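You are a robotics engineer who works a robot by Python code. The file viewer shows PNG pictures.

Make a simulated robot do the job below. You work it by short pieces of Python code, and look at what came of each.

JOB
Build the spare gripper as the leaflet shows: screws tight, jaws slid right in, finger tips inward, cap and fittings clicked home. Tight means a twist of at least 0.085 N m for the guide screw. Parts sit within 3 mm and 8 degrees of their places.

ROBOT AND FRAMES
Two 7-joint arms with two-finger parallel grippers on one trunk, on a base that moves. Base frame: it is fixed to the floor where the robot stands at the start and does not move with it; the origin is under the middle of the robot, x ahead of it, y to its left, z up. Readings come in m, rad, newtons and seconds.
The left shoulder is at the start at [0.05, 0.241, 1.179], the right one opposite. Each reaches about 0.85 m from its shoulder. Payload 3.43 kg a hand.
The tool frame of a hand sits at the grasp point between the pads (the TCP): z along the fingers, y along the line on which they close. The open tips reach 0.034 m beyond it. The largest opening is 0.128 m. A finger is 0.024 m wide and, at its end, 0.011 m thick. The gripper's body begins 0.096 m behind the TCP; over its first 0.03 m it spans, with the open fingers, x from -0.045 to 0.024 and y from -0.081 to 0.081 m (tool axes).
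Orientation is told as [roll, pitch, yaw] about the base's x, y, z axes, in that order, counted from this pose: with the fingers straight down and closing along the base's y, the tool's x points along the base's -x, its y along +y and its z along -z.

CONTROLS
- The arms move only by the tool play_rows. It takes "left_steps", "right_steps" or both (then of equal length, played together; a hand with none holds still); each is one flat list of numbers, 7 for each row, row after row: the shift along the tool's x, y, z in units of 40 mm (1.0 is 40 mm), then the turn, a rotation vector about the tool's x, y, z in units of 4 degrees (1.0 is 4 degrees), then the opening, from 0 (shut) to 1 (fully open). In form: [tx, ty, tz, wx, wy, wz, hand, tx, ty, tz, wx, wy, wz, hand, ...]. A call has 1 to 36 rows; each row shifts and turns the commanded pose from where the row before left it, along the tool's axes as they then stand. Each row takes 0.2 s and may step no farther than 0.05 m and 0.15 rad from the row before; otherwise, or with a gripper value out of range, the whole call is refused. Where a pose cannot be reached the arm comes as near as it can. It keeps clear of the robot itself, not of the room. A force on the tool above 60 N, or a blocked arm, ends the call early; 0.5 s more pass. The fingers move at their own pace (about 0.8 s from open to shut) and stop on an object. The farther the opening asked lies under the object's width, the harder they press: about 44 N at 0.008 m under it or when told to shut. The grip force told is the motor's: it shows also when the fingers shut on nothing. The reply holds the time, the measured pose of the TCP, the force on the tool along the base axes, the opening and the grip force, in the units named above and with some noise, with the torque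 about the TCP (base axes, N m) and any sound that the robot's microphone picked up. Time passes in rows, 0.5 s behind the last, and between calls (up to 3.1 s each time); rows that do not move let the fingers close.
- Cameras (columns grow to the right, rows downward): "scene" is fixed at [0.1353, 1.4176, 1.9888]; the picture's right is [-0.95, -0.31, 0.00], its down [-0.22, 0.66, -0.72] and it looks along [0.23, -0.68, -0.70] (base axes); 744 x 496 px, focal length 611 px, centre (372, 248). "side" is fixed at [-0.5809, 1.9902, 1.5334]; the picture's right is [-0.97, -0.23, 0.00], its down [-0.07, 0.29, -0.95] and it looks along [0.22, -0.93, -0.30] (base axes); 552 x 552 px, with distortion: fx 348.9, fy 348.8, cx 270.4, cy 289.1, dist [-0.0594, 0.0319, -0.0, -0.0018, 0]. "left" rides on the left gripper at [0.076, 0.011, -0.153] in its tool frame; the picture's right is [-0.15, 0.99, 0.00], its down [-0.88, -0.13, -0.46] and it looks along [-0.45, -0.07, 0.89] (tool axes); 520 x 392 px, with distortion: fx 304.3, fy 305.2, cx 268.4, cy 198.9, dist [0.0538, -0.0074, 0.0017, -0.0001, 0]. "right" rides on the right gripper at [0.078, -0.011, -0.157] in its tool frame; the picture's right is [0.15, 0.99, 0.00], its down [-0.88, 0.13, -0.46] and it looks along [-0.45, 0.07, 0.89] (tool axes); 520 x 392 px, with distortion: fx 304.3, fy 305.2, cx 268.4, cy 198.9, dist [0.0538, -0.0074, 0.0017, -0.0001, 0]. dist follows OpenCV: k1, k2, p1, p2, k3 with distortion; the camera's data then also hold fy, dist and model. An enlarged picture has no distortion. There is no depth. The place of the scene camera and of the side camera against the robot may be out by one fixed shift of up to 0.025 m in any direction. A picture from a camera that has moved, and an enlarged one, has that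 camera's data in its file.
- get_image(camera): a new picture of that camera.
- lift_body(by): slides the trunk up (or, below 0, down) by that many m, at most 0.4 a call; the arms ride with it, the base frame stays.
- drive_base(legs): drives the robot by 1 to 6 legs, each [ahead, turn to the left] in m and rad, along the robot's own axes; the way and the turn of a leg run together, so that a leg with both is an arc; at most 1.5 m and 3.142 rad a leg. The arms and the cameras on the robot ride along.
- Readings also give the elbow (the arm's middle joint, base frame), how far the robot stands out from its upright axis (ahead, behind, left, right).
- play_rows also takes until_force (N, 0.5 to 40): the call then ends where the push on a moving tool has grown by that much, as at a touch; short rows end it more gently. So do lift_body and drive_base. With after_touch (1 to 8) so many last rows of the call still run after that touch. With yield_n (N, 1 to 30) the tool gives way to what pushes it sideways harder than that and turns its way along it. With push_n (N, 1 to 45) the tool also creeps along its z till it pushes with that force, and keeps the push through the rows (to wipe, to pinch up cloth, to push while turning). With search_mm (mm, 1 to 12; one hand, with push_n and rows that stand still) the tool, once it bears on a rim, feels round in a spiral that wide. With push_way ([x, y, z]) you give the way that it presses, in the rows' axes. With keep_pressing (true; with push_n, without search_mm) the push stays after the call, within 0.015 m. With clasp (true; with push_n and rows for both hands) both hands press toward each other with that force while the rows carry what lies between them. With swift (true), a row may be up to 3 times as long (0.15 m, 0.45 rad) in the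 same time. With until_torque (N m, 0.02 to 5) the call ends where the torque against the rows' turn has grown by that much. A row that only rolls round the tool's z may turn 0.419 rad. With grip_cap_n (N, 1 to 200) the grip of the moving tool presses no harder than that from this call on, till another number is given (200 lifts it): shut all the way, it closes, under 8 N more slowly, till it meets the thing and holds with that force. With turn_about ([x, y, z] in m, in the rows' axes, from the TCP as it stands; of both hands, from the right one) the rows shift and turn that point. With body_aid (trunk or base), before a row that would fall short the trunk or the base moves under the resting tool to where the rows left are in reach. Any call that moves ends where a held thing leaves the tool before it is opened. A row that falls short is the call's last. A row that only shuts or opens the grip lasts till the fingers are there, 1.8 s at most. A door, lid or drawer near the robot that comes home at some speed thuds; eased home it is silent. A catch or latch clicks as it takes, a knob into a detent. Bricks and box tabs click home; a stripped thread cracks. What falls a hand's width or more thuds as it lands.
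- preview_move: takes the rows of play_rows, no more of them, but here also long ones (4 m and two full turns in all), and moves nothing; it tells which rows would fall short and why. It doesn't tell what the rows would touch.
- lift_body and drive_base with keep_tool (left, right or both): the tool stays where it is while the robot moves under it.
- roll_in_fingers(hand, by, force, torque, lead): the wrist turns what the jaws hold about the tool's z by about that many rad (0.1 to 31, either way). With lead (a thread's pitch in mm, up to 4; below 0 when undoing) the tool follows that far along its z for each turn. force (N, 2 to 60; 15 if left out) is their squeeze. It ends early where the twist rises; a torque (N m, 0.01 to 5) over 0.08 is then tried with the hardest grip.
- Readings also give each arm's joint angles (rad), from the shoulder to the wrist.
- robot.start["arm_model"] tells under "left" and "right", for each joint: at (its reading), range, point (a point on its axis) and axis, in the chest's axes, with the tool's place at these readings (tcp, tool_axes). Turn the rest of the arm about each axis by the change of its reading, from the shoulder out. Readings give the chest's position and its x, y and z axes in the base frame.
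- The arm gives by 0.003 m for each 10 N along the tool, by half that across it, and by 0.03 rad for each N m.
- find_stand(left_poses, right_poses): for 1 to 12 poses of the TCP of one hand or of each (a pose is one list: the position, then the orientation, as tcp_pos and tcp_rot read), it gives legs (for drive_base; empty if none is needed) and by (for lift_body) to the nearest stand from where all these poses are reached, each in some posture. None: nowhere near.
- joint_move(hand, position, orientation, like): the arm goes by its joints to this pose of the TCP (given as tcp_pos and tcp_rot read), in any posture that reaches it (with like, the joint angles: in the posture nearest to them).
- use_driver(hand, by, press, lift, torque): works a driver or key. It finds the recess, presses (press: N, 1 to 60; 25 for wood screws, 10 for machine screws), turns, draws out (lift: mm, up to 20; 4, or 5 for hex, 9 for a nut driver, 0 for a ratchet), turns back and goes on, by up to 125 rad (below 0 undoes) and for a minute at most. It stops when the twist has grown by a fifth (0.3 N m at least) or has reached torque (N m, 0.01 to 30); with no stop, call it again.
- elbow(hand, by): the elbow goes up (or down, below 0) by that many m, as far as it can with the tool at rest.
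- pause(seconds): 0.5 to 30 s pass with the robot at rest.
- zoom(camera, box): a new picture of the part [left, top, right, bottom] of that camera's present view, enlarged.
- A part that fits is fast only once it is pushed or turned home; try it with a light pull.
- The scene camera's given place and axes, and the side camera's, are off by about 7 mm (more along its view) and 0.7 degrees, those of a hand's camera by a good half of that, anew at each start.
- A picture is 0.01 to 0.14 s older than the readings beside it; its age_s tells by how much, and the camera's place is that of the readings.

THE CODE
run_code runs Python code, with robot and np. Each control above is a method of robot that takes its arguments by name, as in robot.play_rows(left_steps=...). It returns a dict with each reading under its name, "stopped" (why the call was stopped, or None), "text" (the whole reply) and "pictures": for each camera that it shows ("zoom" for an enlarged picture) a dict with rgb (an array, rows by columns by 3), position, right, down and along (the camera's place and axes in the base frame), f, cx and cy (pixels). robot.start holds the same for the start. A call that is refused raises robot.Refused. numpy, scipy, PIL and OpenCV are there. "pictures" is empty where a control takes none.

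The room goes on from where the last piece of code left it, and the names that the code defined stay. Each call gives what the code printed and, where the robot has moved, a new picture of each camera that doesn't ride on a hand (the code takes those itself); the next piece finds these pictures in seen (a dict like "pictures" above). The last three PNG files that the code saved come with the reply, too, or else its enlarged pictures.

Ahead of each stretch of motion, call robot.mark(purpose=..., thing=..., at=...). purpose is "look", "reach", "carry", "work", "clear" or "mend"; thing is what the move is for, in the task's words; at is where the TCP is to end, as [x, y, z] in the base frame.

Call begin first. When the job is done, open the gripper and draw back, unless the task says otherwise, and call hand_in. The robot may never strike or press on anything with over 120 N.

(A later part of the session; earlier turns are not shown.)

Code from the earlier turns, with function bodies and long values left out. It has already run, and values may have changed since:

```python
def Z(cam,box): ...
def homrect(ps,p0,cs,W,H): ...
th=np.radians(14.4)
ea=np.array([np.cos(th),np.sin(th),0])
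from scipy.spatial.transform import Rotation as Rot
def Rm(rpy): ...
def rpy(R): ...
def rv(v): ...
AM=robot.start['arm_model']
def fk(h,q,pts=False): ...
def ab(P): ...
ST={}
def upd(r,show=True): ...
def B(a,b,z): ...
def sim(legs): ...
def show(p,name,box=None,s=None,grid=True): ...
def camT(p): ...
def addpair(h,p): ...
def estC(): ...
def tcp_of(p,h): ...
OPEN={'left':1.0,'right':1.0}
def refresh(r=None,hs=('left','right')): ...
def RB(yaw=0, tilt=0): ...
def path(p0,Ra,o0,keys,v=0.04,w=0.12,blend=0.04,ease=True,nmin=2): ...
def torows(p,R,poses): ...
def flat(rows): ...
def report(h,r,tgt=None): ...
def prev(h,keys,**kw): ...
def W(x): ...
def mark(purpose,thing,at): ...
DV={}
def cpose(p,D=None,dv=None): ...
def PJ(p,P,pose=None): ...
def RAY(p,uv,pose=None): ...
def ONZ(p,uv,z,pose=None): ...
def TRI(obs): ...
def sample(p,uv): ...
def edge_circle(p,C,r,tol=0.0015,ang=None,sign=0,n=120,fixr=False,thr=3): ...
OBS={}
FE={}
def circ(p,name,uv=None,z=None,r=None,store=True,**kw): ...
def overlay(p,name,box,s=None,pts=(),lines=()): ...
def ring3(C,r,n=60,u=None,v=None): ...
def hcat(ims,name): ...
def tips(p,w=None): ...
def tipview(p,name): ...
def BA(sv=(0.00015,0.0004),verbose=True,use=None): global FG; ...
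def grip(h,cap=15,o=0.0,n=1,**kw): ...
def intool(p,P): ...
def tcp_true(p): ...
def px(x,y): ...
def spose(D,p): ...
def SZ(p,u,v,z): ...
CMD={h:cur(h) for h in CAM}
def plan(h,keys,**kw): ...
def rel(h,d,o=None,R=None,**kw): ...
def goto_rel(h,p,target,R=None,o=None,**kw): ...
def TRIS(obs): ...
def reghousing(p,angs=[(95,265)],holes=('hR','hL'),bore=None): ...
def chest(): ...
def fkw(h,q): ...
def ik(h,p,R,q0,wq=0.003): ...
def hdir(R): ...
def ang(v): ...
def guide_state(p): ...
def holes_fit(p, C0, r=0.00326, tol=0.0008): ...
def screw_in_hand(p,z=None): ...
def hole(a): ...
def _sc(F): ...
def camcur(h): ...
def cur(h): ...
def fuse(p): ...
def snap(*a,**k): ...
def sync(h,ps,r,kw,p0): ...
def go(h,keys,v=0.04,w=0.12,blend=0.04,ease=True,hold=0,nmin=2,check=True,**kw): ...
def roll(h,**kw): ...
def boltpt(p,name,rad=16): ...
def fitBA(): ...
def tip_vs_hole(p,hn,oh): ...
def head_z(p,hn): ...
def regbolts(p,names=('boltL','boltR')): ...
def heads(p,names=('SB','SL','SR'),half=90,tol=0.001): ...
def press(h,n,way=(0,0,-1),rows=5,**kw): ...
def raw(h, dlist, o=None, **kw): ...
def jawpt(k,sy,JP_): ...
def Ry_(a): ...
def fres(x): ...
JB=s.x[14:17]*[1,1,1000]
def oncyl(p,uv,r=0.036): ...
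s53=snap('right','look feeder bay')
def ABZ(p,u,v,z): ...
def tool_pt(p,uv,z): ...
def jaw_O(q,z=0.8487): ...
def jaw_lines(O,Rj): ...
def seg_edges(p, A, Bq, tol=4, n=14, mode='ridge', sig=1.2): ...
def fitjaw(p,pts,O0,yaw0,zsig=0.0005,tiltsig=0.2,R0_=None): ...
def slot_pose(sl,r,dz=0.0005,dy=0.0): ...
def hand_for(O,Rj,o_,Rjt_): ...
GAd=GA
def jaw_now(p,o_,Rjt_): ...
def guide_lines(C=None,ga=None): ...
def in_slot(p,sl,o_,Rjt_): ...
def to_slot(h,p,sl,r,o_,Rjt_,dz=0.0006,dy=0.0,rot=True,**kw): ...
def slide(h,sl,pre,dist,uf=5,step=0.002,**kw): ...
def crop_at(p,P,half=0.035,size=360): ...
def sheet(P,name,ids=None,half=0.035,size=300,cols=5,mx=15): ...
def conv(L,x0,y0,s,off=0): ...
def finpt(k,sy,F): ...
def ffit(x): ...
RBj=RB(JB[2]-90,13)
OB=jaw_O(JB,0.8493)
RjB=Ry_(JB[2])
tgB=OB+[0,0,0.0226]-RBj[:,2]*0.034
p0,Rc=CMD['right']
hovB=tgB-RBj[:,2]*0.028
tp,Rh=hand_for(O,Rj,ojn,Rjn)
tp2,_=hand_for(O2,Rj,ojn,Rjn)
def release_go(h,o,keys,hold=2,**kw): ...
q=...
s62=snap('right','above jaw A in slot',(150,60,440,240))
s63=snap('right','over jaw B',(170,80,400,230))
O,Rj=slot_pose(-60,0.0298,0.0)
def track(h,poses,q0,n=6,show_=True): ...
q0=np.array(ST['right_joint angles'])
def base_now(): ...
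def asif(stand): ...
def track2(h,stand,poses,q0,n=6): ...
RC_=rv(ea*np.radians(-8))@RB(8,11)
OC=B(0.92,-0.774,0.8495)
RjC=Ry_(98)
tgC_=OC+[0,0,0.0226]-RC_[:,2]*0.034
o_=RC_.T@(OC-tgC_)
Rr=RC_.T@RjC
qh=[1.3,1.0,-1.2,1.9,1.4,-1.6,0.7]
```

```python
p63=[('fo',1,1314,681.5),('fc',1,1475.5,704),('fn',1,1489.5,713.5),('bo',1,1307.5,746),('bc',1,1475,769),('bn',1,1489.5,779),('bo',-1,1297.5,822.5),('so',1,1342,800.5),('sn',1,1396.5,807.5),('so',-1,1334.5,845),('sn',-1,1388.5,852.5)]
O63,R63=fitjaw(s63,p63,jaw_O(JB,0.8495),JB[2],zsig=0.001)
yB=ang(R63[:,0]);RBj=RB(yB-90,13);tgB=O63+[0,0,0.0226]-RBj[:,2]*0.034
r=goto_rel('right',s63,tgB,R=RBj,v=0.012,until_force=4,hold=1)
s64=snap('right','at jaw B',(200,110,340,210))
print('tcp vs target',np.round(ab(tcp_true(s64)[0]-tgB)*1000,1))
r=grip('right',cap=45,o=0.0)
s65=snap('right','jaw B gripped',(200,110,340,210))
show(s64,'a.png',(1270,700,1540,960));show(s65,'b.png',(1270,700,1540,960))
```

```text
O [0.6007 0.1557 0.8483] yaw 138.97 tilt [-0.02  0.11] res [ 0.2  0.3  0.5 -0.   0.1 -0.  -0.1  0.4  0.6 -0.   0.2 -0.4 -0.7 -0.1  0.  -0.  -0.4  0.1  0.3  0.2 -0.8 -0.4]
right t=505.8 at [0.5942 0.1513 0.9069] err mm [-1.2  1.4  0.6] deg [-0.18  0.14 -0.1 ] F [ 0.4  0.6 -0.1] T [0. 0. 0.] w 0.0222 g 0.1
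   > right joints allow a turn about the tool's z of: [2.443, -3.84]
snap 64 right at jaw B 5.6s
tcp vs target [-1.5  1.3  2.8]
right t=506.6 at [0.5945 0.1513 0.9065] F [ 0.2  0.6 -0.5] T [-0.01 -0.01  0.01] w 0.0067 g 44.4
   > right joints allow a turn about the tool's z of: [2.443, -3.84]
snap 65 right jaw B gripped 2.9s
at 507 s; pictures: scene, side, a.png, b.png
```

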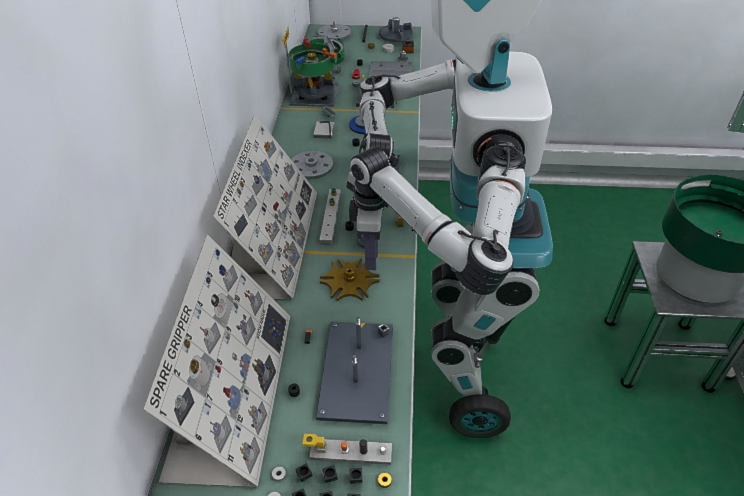

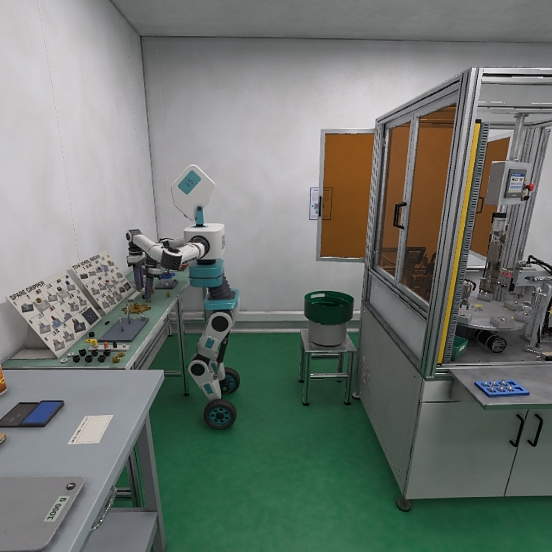

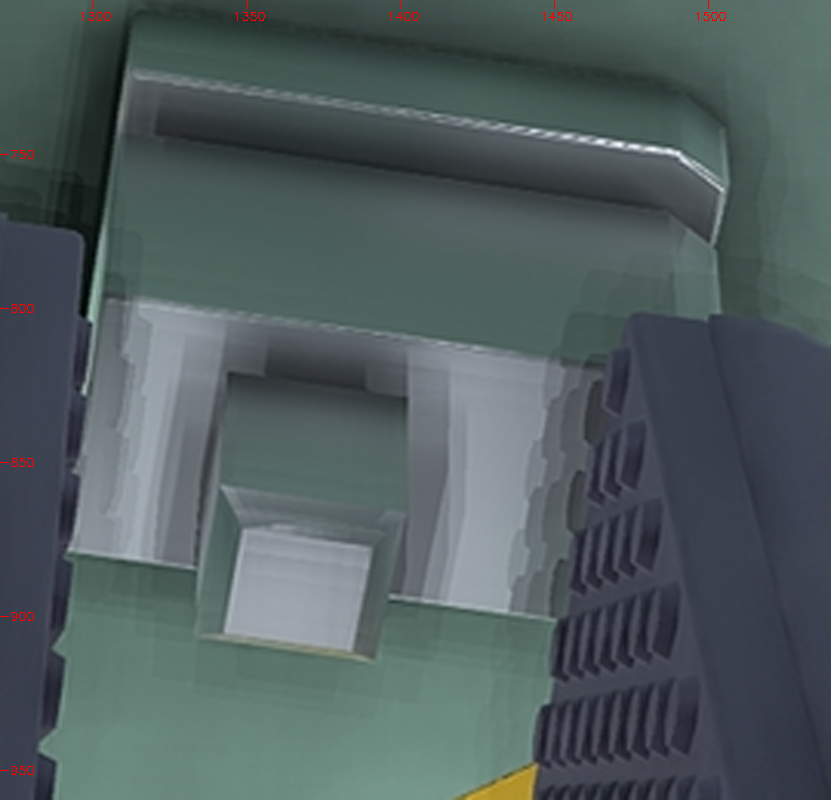

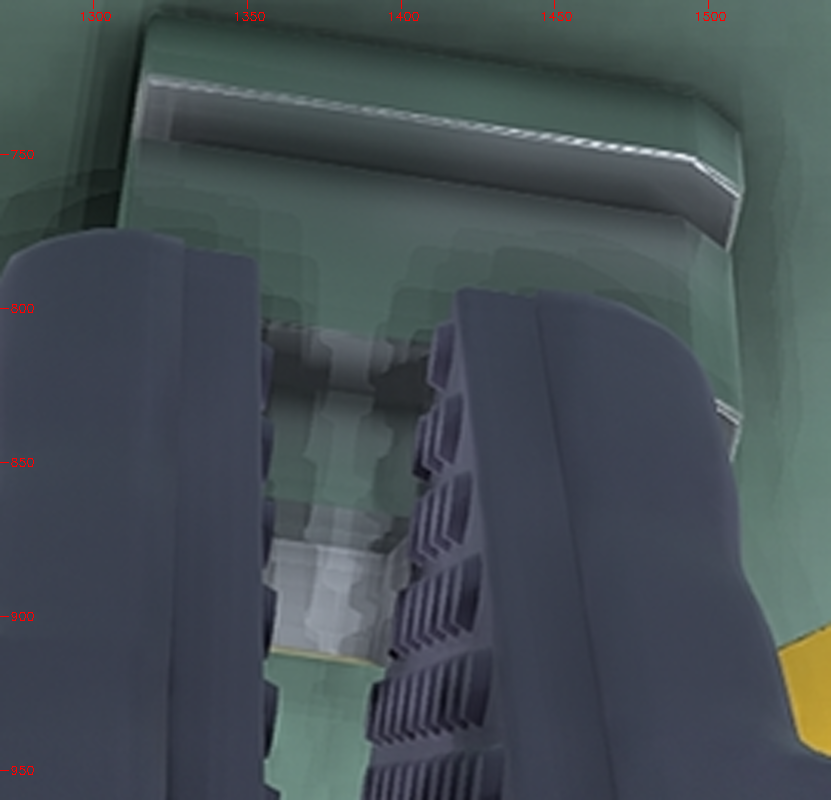

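```python
p64=[('fo',1,1312.5,723.5),('fc',1,1490,749),('fn',1,1505,761),('bo',1,1303.5,796.5),('bo',-1,1292,879),('so',1,1342,858),('sn',1,1402,866.5),('so',-1,1334,906.5),('sn',-1,1392,914.5)]
for zs_ in (0.01,0.0005): O64,R64=fitjaw(s64,p64,jaw_O(JB,0.8495),JB[2],zsig=zs_)
p65=[('fo',1,1317.5,725.5),('fc',1,1495,751),('fn',1,1510.5,762.5),('bn',1,1510.5,836)]
for zs_ in (0.01,0.0005): O65,R65=fitjaw(s65,p65,jaw_O(JB,0.8495),JB[2],zsig=zs_)
t65,Rt65=tcp_true(s65);ojB=Rt65.T@(O65-t65);RjB_=Rt65.T@R65
print(np.round(ojB*1000,2),'shoulder in tool',np.round((ojB+RjB_@[0,0,0.0288])*1000,2))
```

```text
O [0.5997 0.1565 0.8487] yaw 139.06 tilt [-0.    0.15] res [-0.2  0.6  0.5  0.7  0.3 -0.9  0.6  0.3 -0.2 -0.2 -0.2  0.  -0.2 -0.2 -0.6 -0.2 -0.  -0.2]
O [0.5996 0.1563 0.8491] yaw 139.03 tilt [-0.05  0.17] res [-0.3  0.4  0.7  0.6  0.5 -0.9  0.4  0.2 -0.3 -0.1 -0.2  0.  -0.1 -0.1 -0.6 -0.  -0.  -0. ]
O [0.5997 0.1569 0.8486] yaw 139.12 tilt [-0.    0.05] res [-0.2  0.   0.6  0.6 -0.  -0.4 -0.4 -0.2]
O [0.5996 0.1566 0.8492] yaw 139.14 tilt [-0.02  0.04] res [-0.6 -0.1  0.7  0.5  0.1 -0.5 -0.2  0. ]
[ 5.63  0.14 57.55] shoulder in tool [-0.81 -0.08 29.48]
at 507 s; pictures: none, as the robot has not moved
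```

```python
O,Rj=slot_pose(60,0.058,0.0006);tp,Rh=hand_for(O,Rj,ojB,RjB_)
p0,Rc=CMD['right']
keys=[(p0+[0,0,0.075],Rc),(tp+Rj@[-0.02,0,0.02],Rh),(tp,Rh)]
mark('carry','jaw',tp)
r=go('right',keys,blend=0.04,hold=7)
s66=snap('right','jaw B at slot',(150,60,440,240))
in_slot(s66,60,ojB,RjB_)
heads(s66,('SB','SL'));fitBA();in_slot(s66,60,ojB,RjB_)
On,Rn_=jaw_now(s66,ojB,RjB_)
overlay(s66,'a.png',(1250,600,1900,1100),lines=jaw_lines(On,Rn_)+guide_lines())
```

```text
right t=512.1 at [ 0.6065 -0.1252  0.97  ] err mm [-2.8 -3.2  0.7] deg [-0.06 -0.2  -0.02] F [-0.5  0.1 -1.1] T [ 0.01 -0.    0.02] w 0.0067 g 43.5
   > right joints allow a turn about the tool's z of: [4.363, -1.571]
snap 66 right jaw B at slot 8.1s
jaw in slot frame mm [-53.91  -0.6    1.25] nose [-36.03  -0.6    1.23] rot deg [ 0.2   0.05 -0.02]
SB        s66 [ 0.6001 -0.168   0.9308] r 4.15 rms 0.06 n 33
SL        s66 [ 0.5595 -0.1437  0.9308] r 4.25 rms 0.10 n 26
cost 158.1 FG [ 0.72 11.75 33.88] tips rms 0.69
left [ -2.75  -0.24 -13.25   5.36  -1.42  -6.93] sd [0.23 0.34 0.38 1.27 0.98 0.65]
right [-2.83 -0.66  1.17 -2.31 -2.67 -0.82] sd [0.16 0.26 0.36 0.8  0.72 0.6 ]
jaw in slot frame mm [-53.85   0.01   2.23] nose [-35.97   0.03   2.21] rot deg [0.17 0.06 0.06]
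at 512 s; pictures: scene, side, a.png
```

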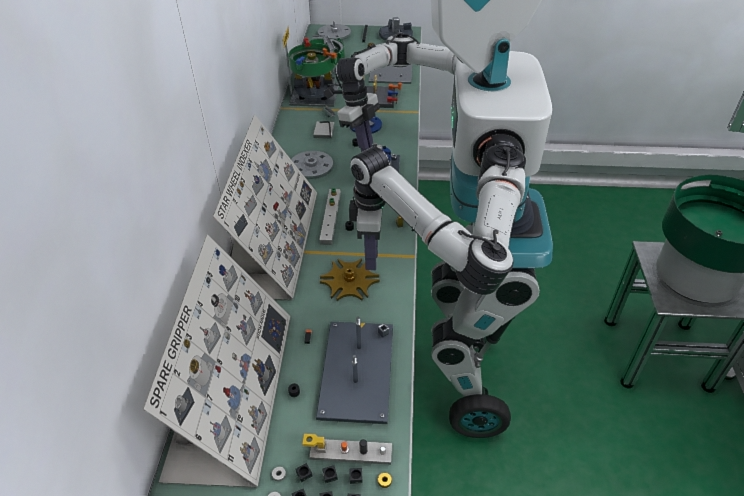

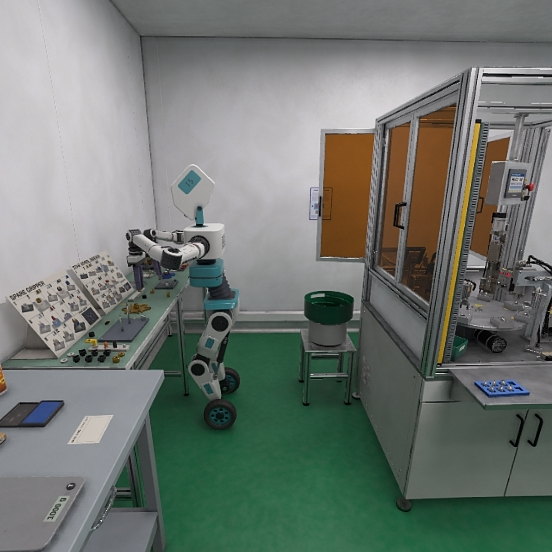

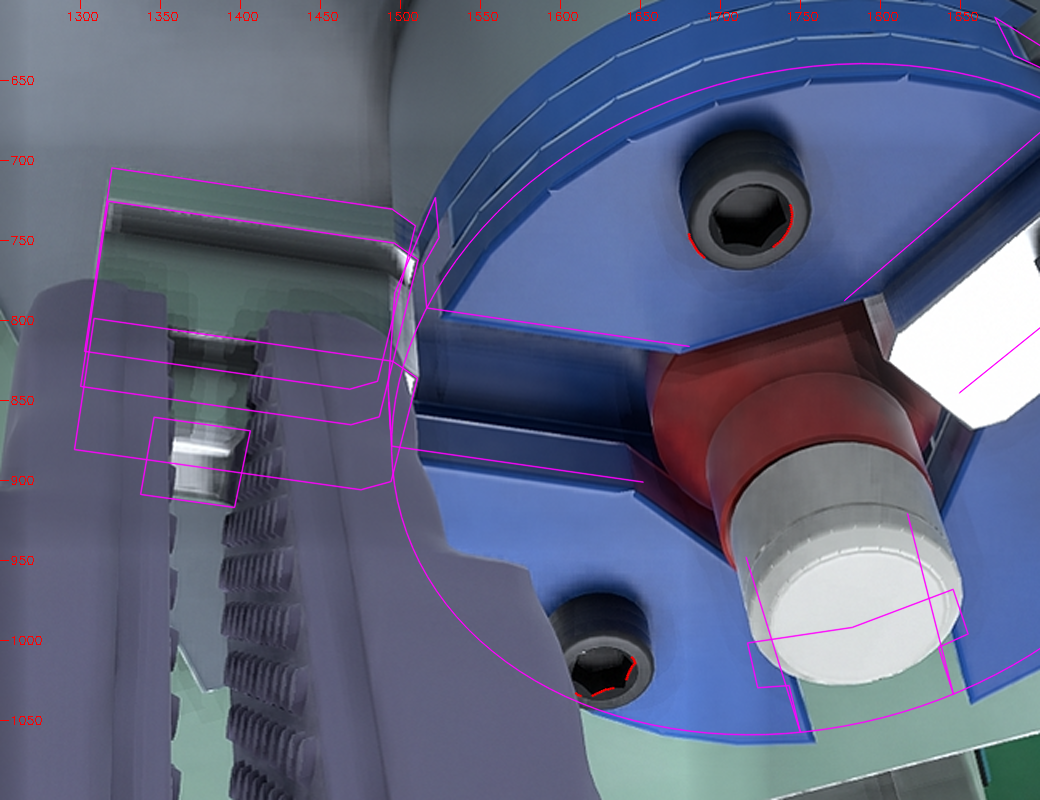

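```python
def unreg(p):
    for k_ in [k_ for k_ in OBS if k_[1]==p['id']]: del OBS[k_]
    DV.pop(p['id'],None)
def seed(p,P,uv):
    c,Rc_=cpose(p);q=(np.array(P)-c)@Rc_;d=(np.array(uv)-PJ(p,P))*q[2]/p['f']
    DV[p['id']]=DV.get(p['id'],np.zeros(6))-np.r_[d,0,0,0,0]
unreg(s66);fitBA()
seed(s66,FE['SB'][:3],(1717.5,735))
heads(s66,('SB',));y=ang(FE['SL'][:3]-cpose(s66)[0]);circ(s66,'SL',tol=0.0008,ang=[(y-10,y+110)],sign=1);fitBA();print(DV[66]*1000)
in_slot(s66,60,ojB,RjB_)
On,Rn_=jaw_now(s66,ojB,RjB_)
overlay(s66,'a.png',(1250,600,1900,1100),lines=jaw_lines(On,Rn_)+guide_lines())
overlay(s66,'b.png',(1430,690,1730,930),lines=jaw_lines(On,Rn_)+guide_lines())
```

```text
cost 107.1 FG [ 0.7  11.75 33.88] tips rms 0.67
left [ -2.75  -0.18 -13.17   5.66  -1.42  -6.98] sd [0.23 0.34 0.38 1.27 0.98 0.65]
right [-2.77 -0.51  1.25 -1.58 -2.97 -0.76] sd [0.16 0.26 0.37 0.81 0.72 0.6 ]
SB        s66 [ 0.6014 -0.1682  0.9309] r 4.83 rms 0.02 n 61
SL        s66 [ 0.5595 -0.144   0.9309] r 4.93 rms 0.03 n 40
cost 112.8 FG [ 0.73 11.75 33.87] tips rms 0.69
left [ -2.76  -0.18 -13.29   5.59  -1.4   -6.99] sd [0.23 0.34 0.38 1.27 0.98 0.65]
right [-2.79 -0.51  1.12 -1.61 -2.89 -0.81] sd [0.16 0.26 0.37 0.79 0.72 0.6 ]
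[-0.86028 -1.03412 -0.01498  0.24301 -0.29091 -0.00695]
jaw in slot frame mm [-54.97   0.12   0.61] nose [-37.1    0.1    0.59] rot deg [ 0.21  0.07 -0.03]
at 512 s; pictures: a.png, b.png
```

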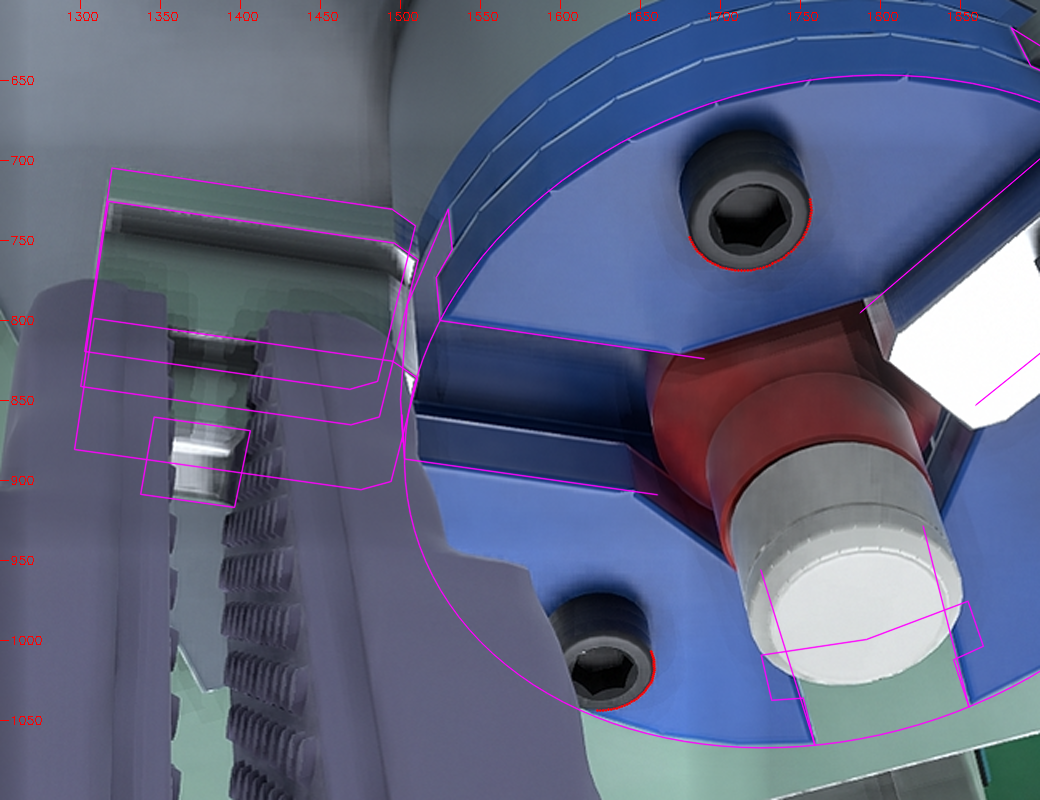

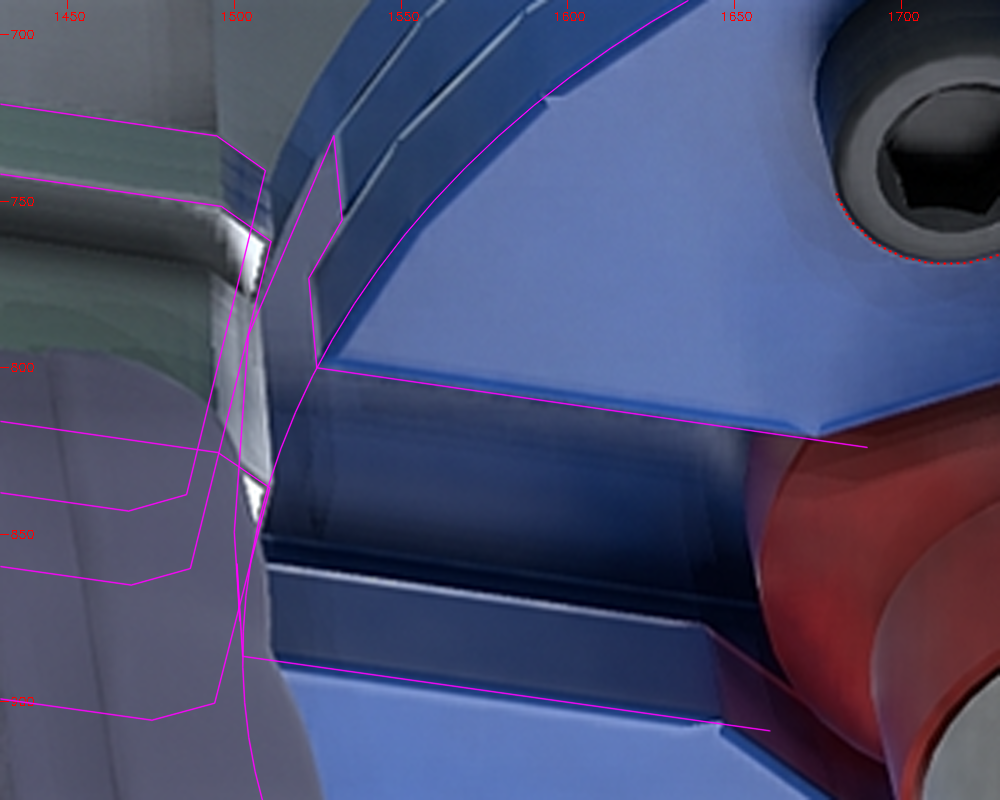

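```python
def slide2(h,sl,pre,steps,uf=4):
    Rs_=Ry_(sl+GAd+180)
    dl=([Rs_@np.array(pre)/1000] if pre is not None else [])+[Rs_@np.array([s_/1000,0,0]) for s_ in steps]
    z0=cur(h)[0];r=raw(h,dl,until_force=uf)
    print('slot frame: moved',np.round(Rs_.T@(cur(h)[0]-z0)*1000,1),'F',np.round(Rs_.T@np.array(r[h+'_wrist_force']),1),'T',np.round(Rs_.T@np.array(r[h+'_ft_torque']),2));return r
O,Rj=slot_pose(60,0.0303);tp,Rh=hand_for(O,Rj,ojB,RjB_)
mark('work','jaw',tp)
r=slide2('right',60,None,[1]*6+[3]*5+[1.5]*2+[0.8]*9,uf=4)
s67=snap('right','jaw B in',(150,60,440,240))
On,Rn_=jaw_now(s67,ojB,RjB_);in_slot(s67,60,ojB,RjB_)
overlay(s67,'a.png',(1200,560,1800,1050),lines=jaw_lines(On,Rn_)+guide_lines())
```

```text
right t=517.2 at [ 0.5949 -0.148   0.969 ] F [0.1 1.1 0.3] T [ 0.07 -0.02  0.  ] w 0.0067 g 44.3
   > right joints allow a turn about the tool's z of: [4.363, -1.571]
   > stopped in row 22 (right hand): the force on the tool changed by as much as was asked; the commanded pose now lies on the row's line, as far along as the tool got
   STOPPED stopped in row 22 (right hand): the force on the tool changed by as much as was asked; the commanded pose now lies on the row's line, as far along as the tool got
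moved mm [-11.5 -22.8  -1. ] mean force None
slot frame: moved [25.5  1.8 -1. ] F [-1.  -0.5  0.3] T [-0.02  0.07  0.  ]
snap 67 right jaw B in 8.4s
jaw in slot frame mm [-28.89   1.04   0.25] nose [-11.02   1.01   0.08] rot deg [ 0.03  0.55 -0.1 ]
at 517 s; pictures: scene, side, a.png
```

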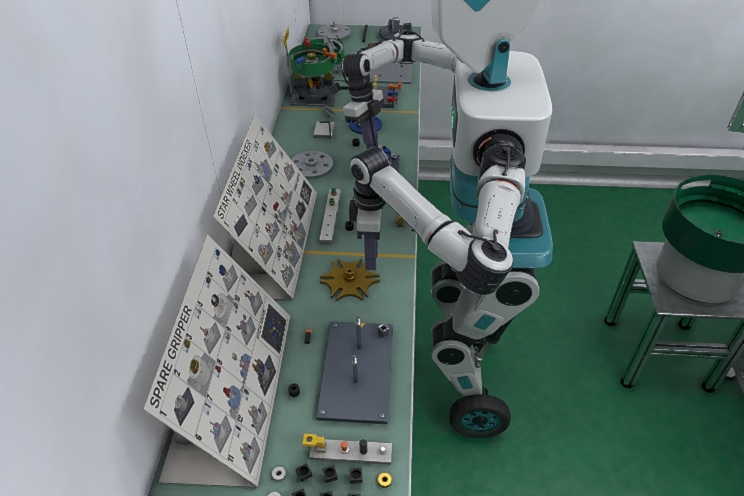

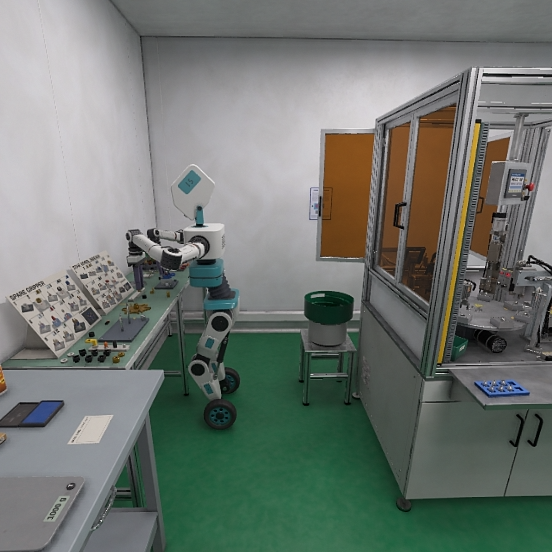

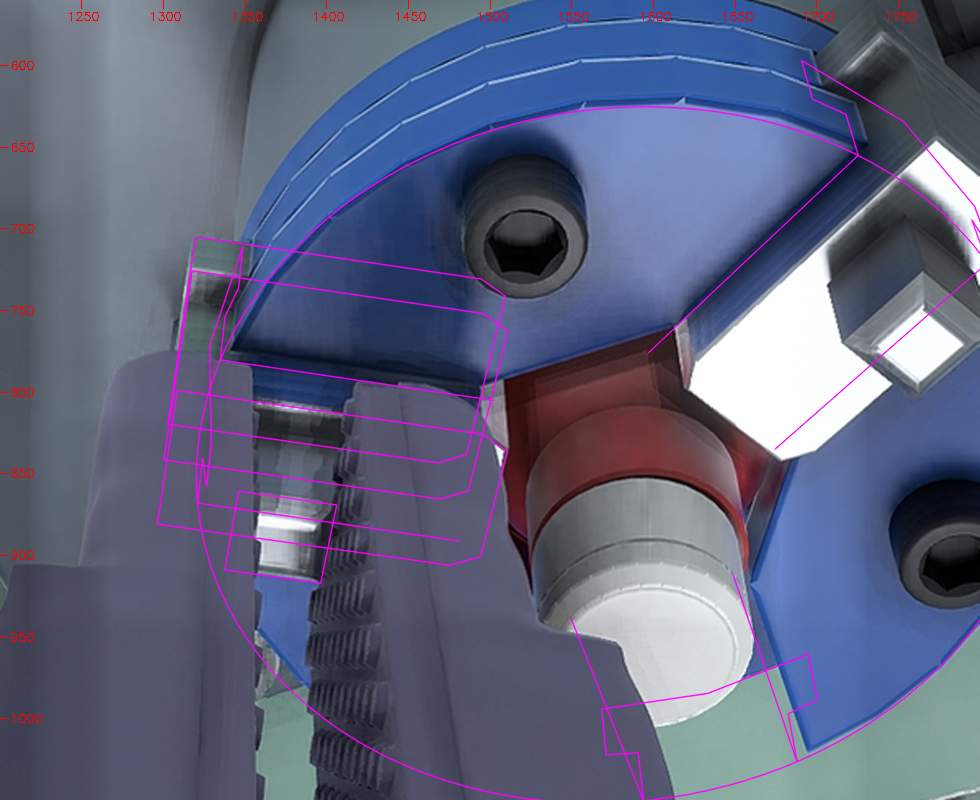

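```python
zS=Z('side',[130,150,400,440]);zC=Z('scene',[400,130,744,496])
show(zS,'a.png',s=None);show(zC,'b.png')
print(zS['rgb'].shape,zC['rgb'].shape)
```

```text
(552, 552, 3) (496, 744, 3)
at 517 s; pictures: a.png, b.png
```

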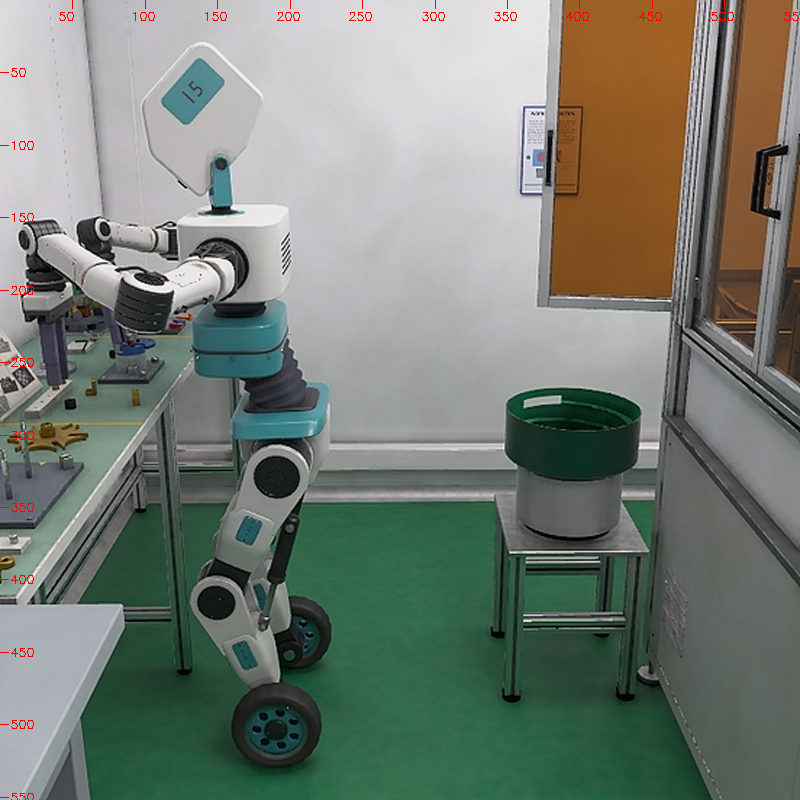

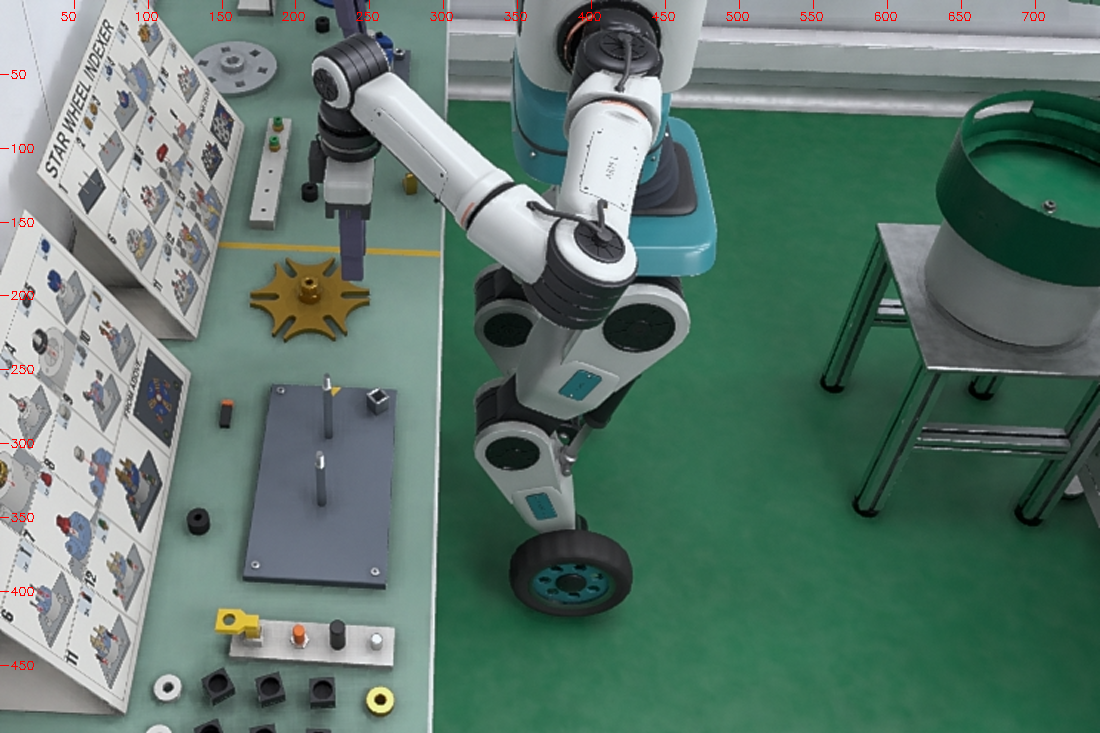

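```python
fS=lambda X,Y:(zS,X/1.449,Y/1.449);fC=lambda X,Y:(zC,X/1.4785,Y/1.4785)
for nm,o1,o2 in (('hub',(279,731),(570,582)),('knee',(213,602),(512,453)),('hip',(279,475),(640,325)),('stool1',(511,697),(866,512)),('stool2',(498,635),(832,387)),('stooltop',(510,552),(928,368)),('bowl',(506,402),(946,140))):
    X,e=TRI([fS(*o1),fC(*o2)]);print(nm,np.round(ab(X),3),e)
for nm,o in (('leg',(185,674)),('leg2',(140,512)),('mfoot',(648,682)),('mface',(718,798)),('rwheel',(305,668)),('lwheel',(277,768)),('wallfloor',(450,503))):
    print(nm,np.round(ABZ(*fS(*o),0),3))
o_,d_=RAY(zS,(540/1.449,305/1.449));print('door corner ray',[np.round(ab(o_+d_*t_),2) for t_ in (2.0,2.3,2.6)])
print(ab(base_now()[0]),np.degrees(base_now()[1]-th))
```

```text
hub [0.204 0.251 0.146] [8.78 8.78]
knee [0.332 0.235 0.471] [12.73 12.73]
hip [0.183 0.224 0.761] [7.33 7.33]
stool1 [-0.352  0.03   0.074] [10.63 10.63]
stool2 [-0.35  -0.261  0.071] [13.24 13.24]
stooltop [-0.336  0.027  0.477] [8.9 8.9]
bowl [-0.333 -0.187  0.778] [1.56 1.56]
leg [ 0.527 -0.178  0.   ]
leg2 [ 0.923 -1.224  0.   ]
mfoot [-0.734 -0.122  0.   ]
mface [-0.783  0.317  0.   ]
rwheel [ 0.2   -0.201  0.   ]
lwheel [0.228 0.203 0.   ]
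wallfloor [-0.258 -1.288  0.   ]
door corner ray [array([-0.36,  0.14,  1.1 ]), array([-0.4 , -0.15,  1.04]), array([-0.45, -0.44,  0.97])]
[0.2296 0.0095 0.    ] 0.08926395996777757
at 517 s; pictures: none, as the robot has not moved
```

```python
zC2=Z('scene',[624,40,744,160]);zS2=Z('side',[300,210,390,300])
hcat([show(zC2,None,s=1.2)[:595],show(zS2,None,s=1.08)[:595]],'a.png')
```

```text
at 517 s; pictures: a.png
```

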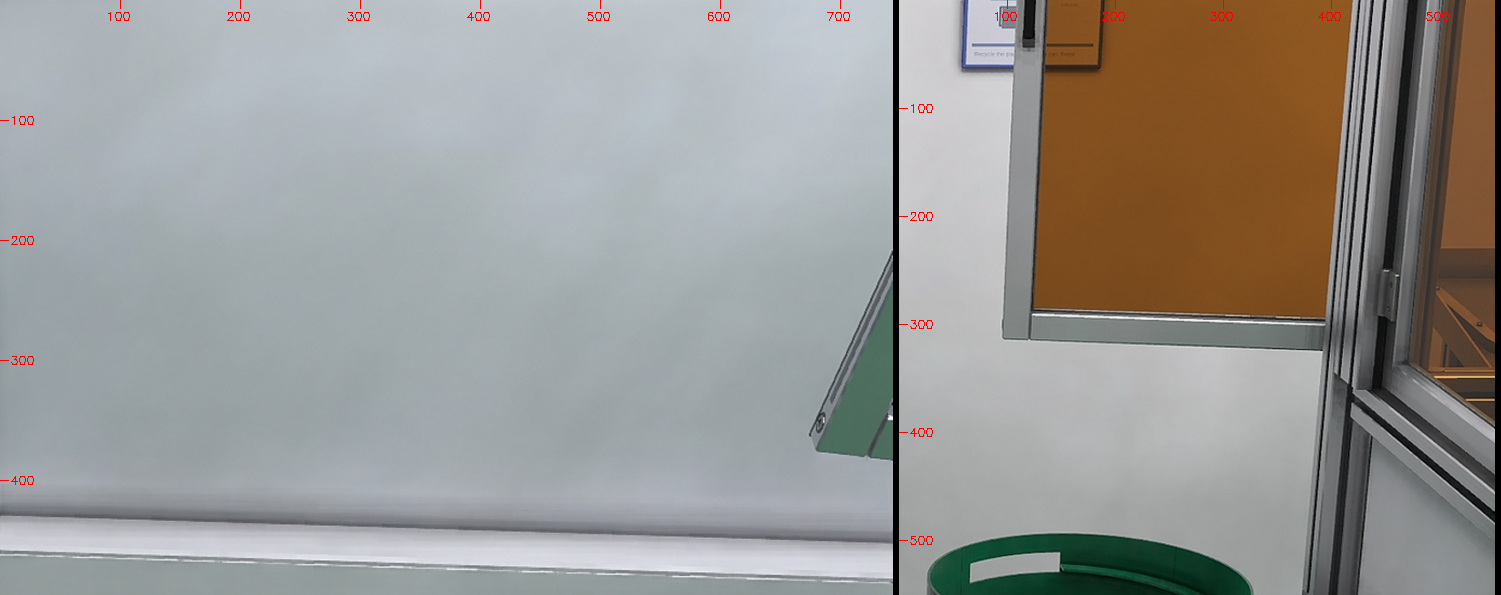

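```python
X,e=TRI([(zC2,817/1.2,451/1.2),(zS2,(1004-899)/1.08,339/1.08)]);DOOR=ab(X);print('door corner',DOOR,e)
def simdrive(legs,start,N=12):
    a_,b_,h_=start;out=[]
    for d_,t_ in legs:
        for i in range(N):
            hm=h_+t_/N/2;a_+=d_/N*np.cos(hm);b_+=d_/N*np.sin(hm);h_+=t_/N;out.append((a_,b_,h_))
    return np.array(out)
def clear(legs,start,relb=(0.30,-0.42),lelb=(0.107,0.548)):
    S_=simdrive(legs,start);print('end',np.round(S_[-1,:2],3),round(np.degrees(S_[-1,2]),1))
    def w(pt): return np.c_[S_[:,0]+pt[0]*np.cos(S_[:,2])-pt[1]*np.sin(S_[:,2]),S_[:,1]+pt[0]*np.sin(S_[:,2])+pt[1]*np.cos(S_[:,2])]
    low=[(0.17,0.24),(0.17,-0.24),(0.1,0.26),(0.1,-0.26),(-0.1,0.26),(-0.1,-0.26),(-0.28,0.0),(-0.2,0.2),(-0.2,-0.2),(0.17,0)]
    L=np.vstack([w(p_) for p_ in low])
    print(' leg',np.round(np.linalg.norm(L-[0.495,-0.18],axis=1).min()-0.025,3),'stool',np.round((L[:,0]+0.33)[(L[:,1]<0.1)&(L[:,1]>-0.4)].min(),3),'bench edge vs hips',np.round(0.447-np.vstack([w(p_) for p_ in [(0.14,0.17),(0.14,-0.17),(0.05,0.25),(0.05,-0.25)]])[:,0].max(),3))
    for nm,pt in (('R elbow',relb),('L elbow',lelb),('R sh',(0.05,-0.33))):
        E=w(pt);d_=np.hypot(np.maximum(E[:,0]-DOOR[0],0),E[:,1]-DOOR[1]);print(' ',nm,'door',np.round(d_.min()-0.06,3),'max a',np.round(E[:,0].max(),2))
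legs=[[-0.22,0],[0.04,-1.25],[0.31,0],[0.05,1.6],[0.085,0]]
clear(legs,(0.2296,0.0095,0.0))
```

```text
door corner [-0.4079 -0.1787  1.0316] [7.16 7.16]
end [ 0.258 -0.297] 20.1
 leg 0.054 stool 0.06 bench edge vs hips -0.001
  R elbow door 0.229 max a 0.68
  L elbow door 0.582 max a 0.69
  R sh door 0.091 max a 0.42
at 517 s; pictures: none, as the robot has not moved
```

```python
p0,Rc=CMD['right']
pe=p0-Rc[:,2]*0.04+[0,0,0.05]
mark('clear','jaw',pe)
r=release_go('right',W(0.014),[(p0-Rc[:,2]*0.04,Rc,W(0.014)),(pe,Rc,W(0.02))],hold=1,v=0.03,blend=0.015)
s68=snap('right','above jaw B in slot',(150,40,440,240))
LL=[]
for sl in (60,-60): LL+=jaw_lines(*slot_pose(sl,0.0302,0.0))
overlay(s68,'a.png',(1100,300,1900,950),lines=LL)
print(ab(ST['right_elbow']),ab(ST['left_elbow']))
```

```text
right t=519.1 at [ 0.6023 -0.1537  1.0585] err mm [-0.1 -0.8  0.5] deg [ 0.05 -0.02 -0.16] F [-0.1  0.1  0.1] T [0.03 0.02 0.02] w 0.0198 g 0.1
   > right joints allow a turn about the tool's z of: [4.538, -1.571]
snap 68 right above jaw B in slot 10.5s
[ 0.5142 -0.4365  1.2009] [0.342  0.5584 1.1869]
at 519 s; pictures: scene, side, a.png
```

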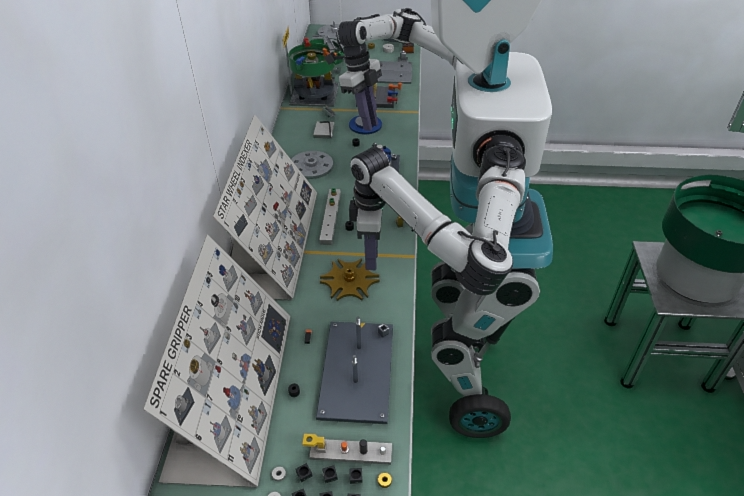

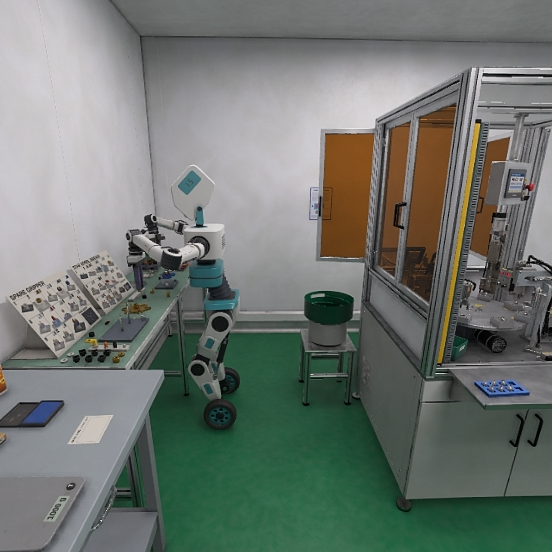

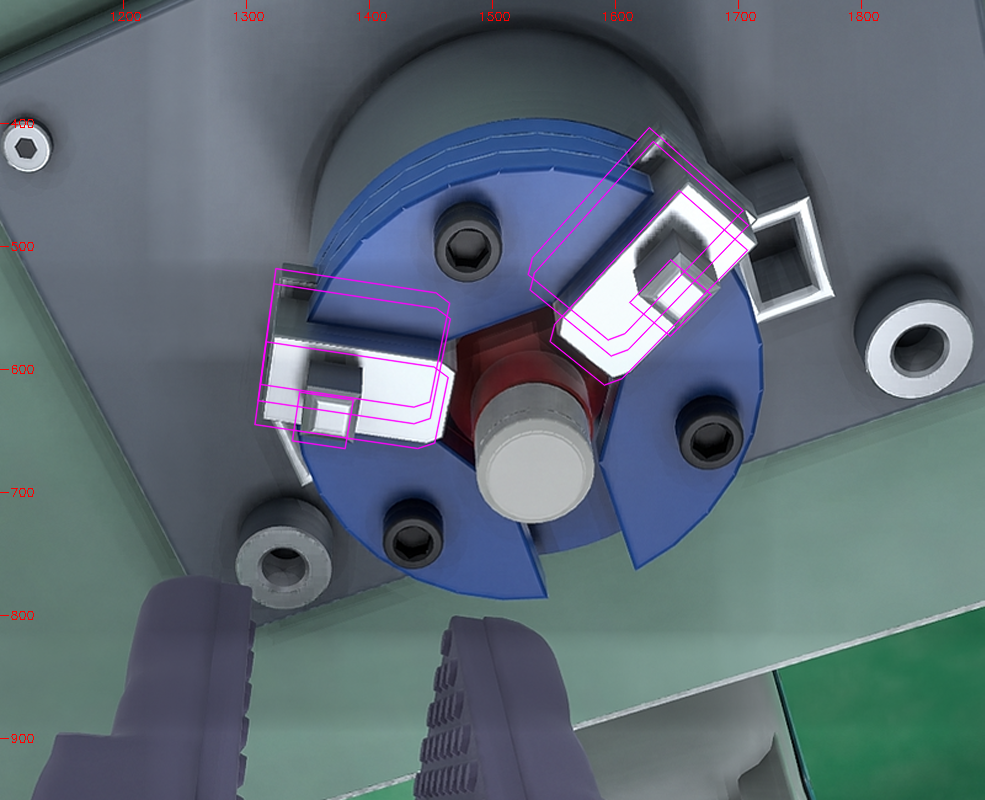

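```python
legs=[[-0.22,0],[0.04,-1.25],[0.31,0],[0.05,1.6],[0.065,0]]
clear(legs,(0.2296,0.0095,0.0),relb=(0.285,-0.446))
mark('reach','jaw',B(0.633,-0.327,1.058))
r=rel('left',[0,0,0.04],v=0.03)
r=upd(robot.drive_base(legs=legs[:4]));refresh(r)
print(r['text'])
c,hd=base_now();print(ab(c),np.degrees(hd-th))
```

```text
end [ 0.239 -0.304] 20.1
 leg 0.054 stool 0.06 bench edge vs hips 0.018
  R elbow door 0.21 max a 0.66
  L elbow door 0.582 max a 0.69
  R sh door 0.091 max a 0.4
left t=520.2 at [0.5591 0.3689 1.0703] err mm [-0.6 -0.9  0.2] deg [-0.03  0.07 -0.2 ] F [-1.   1.   0.1] T [-0.01  0.01  0.03] w 0.0299 g 0.1
   > left joints allow a turn about the tool's z of: [0.524, -5.236]
time_s: 530.6
left_tcp_pos: [0.3217, 0.2152, 1.07]
left_tcp_rot: [0.0, 0.001, 0.613]
left_wrist_force: [-0.2, -0.3, 0.1]
left_ft_torque: [0.02, -0.01, -0.05]
left_gripper_width: 0.0299
left_finger_force: 0.2
left_joint angles: [1.695, 1.395, -1.239, 2.133, -1.295, 1.941, -2.353]
left_elbow: [0.0444, 0.2424, 1.1946]
right_tcp_pos: [0.6569, -0.1849, 1.0573]
right_tcp_rot: [-0.01, -0.217, -3.064]
right_wrist_force: [-0.6, -0.3, 0.3]
right_ft_torque: [0.05, 0.02, -0.01]
right_gripper_width: 0.0198
right_finger_force: 0.1
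right_joint angles: [1.639, 0.78, -1.29, 1.916, 1.955, -1.819, -1.374]
right_elbow: [0.7508, -0.4674, 1.2019]
trunk travel left (down, up): [-0.349, 0.052]
robot x, y, heading: [0.2603, -0.2702, 0.618]
stands out: [0.496, 0.28, 0.607, 0.512]
chest position: [0.2613, -0.2675, 1.1776]
chest axes: [[0.814, 0.5808, 0.0001], [-0.5808, 0.814, 0.0003], [0.0001, -0.0003, 1.0]]
[ 0.1866 -0.3241  0.    ] 21.108370490431625
at 531 s; pictures: scene, side
```

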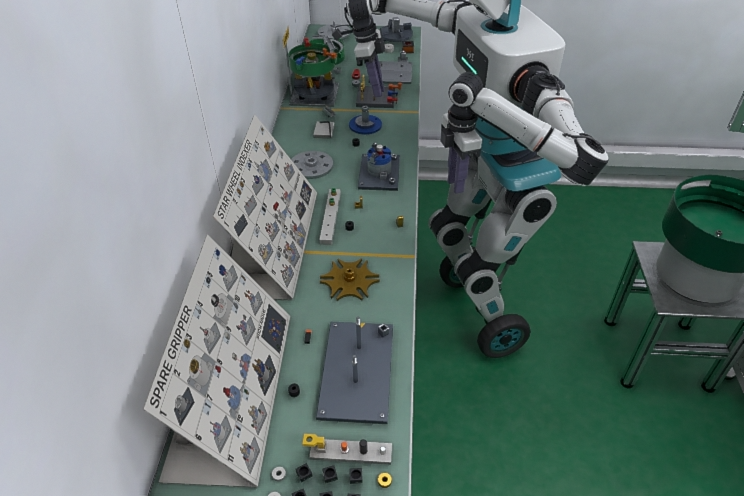

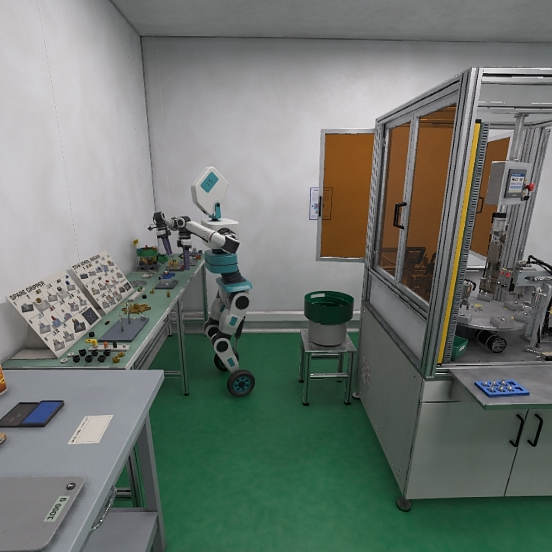

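```python
r=upd(robot.drive_base(legs=[[0.06,0]]));refresh(r);print(r['stopped'],[l for l in r['text'].split('\n') if 'heard' in l or 'bump' in l])
c,hd=base_now();print(ab(c),np.degrees(hd-th))
for h in ('left','right'): CMD[h]=cur(h);print(h,ab(CMD[h][0]))
zj=Z('scene',[270,10,370,110]);show(zj,'a.png')
show(s53,'b.png')
s69=snap('right','after drive',(0,0,520,392),k=3)
show(s69,'c.png')
```

```text
stopped in leg 1: the robot was blocked (the scanner: something stands in the base's way); the commanded pose is now the measured one []
[ 0.2236 -0.3098  0.    ] 21.11303444746686
left [0.4018 0.1432 1.0702]
right [ 0.6279 -0.3288  1.0584]
snap 69 right after drive 10.1s
at 534 s; pictures: scene, side, a.png, b.png, c.png
```

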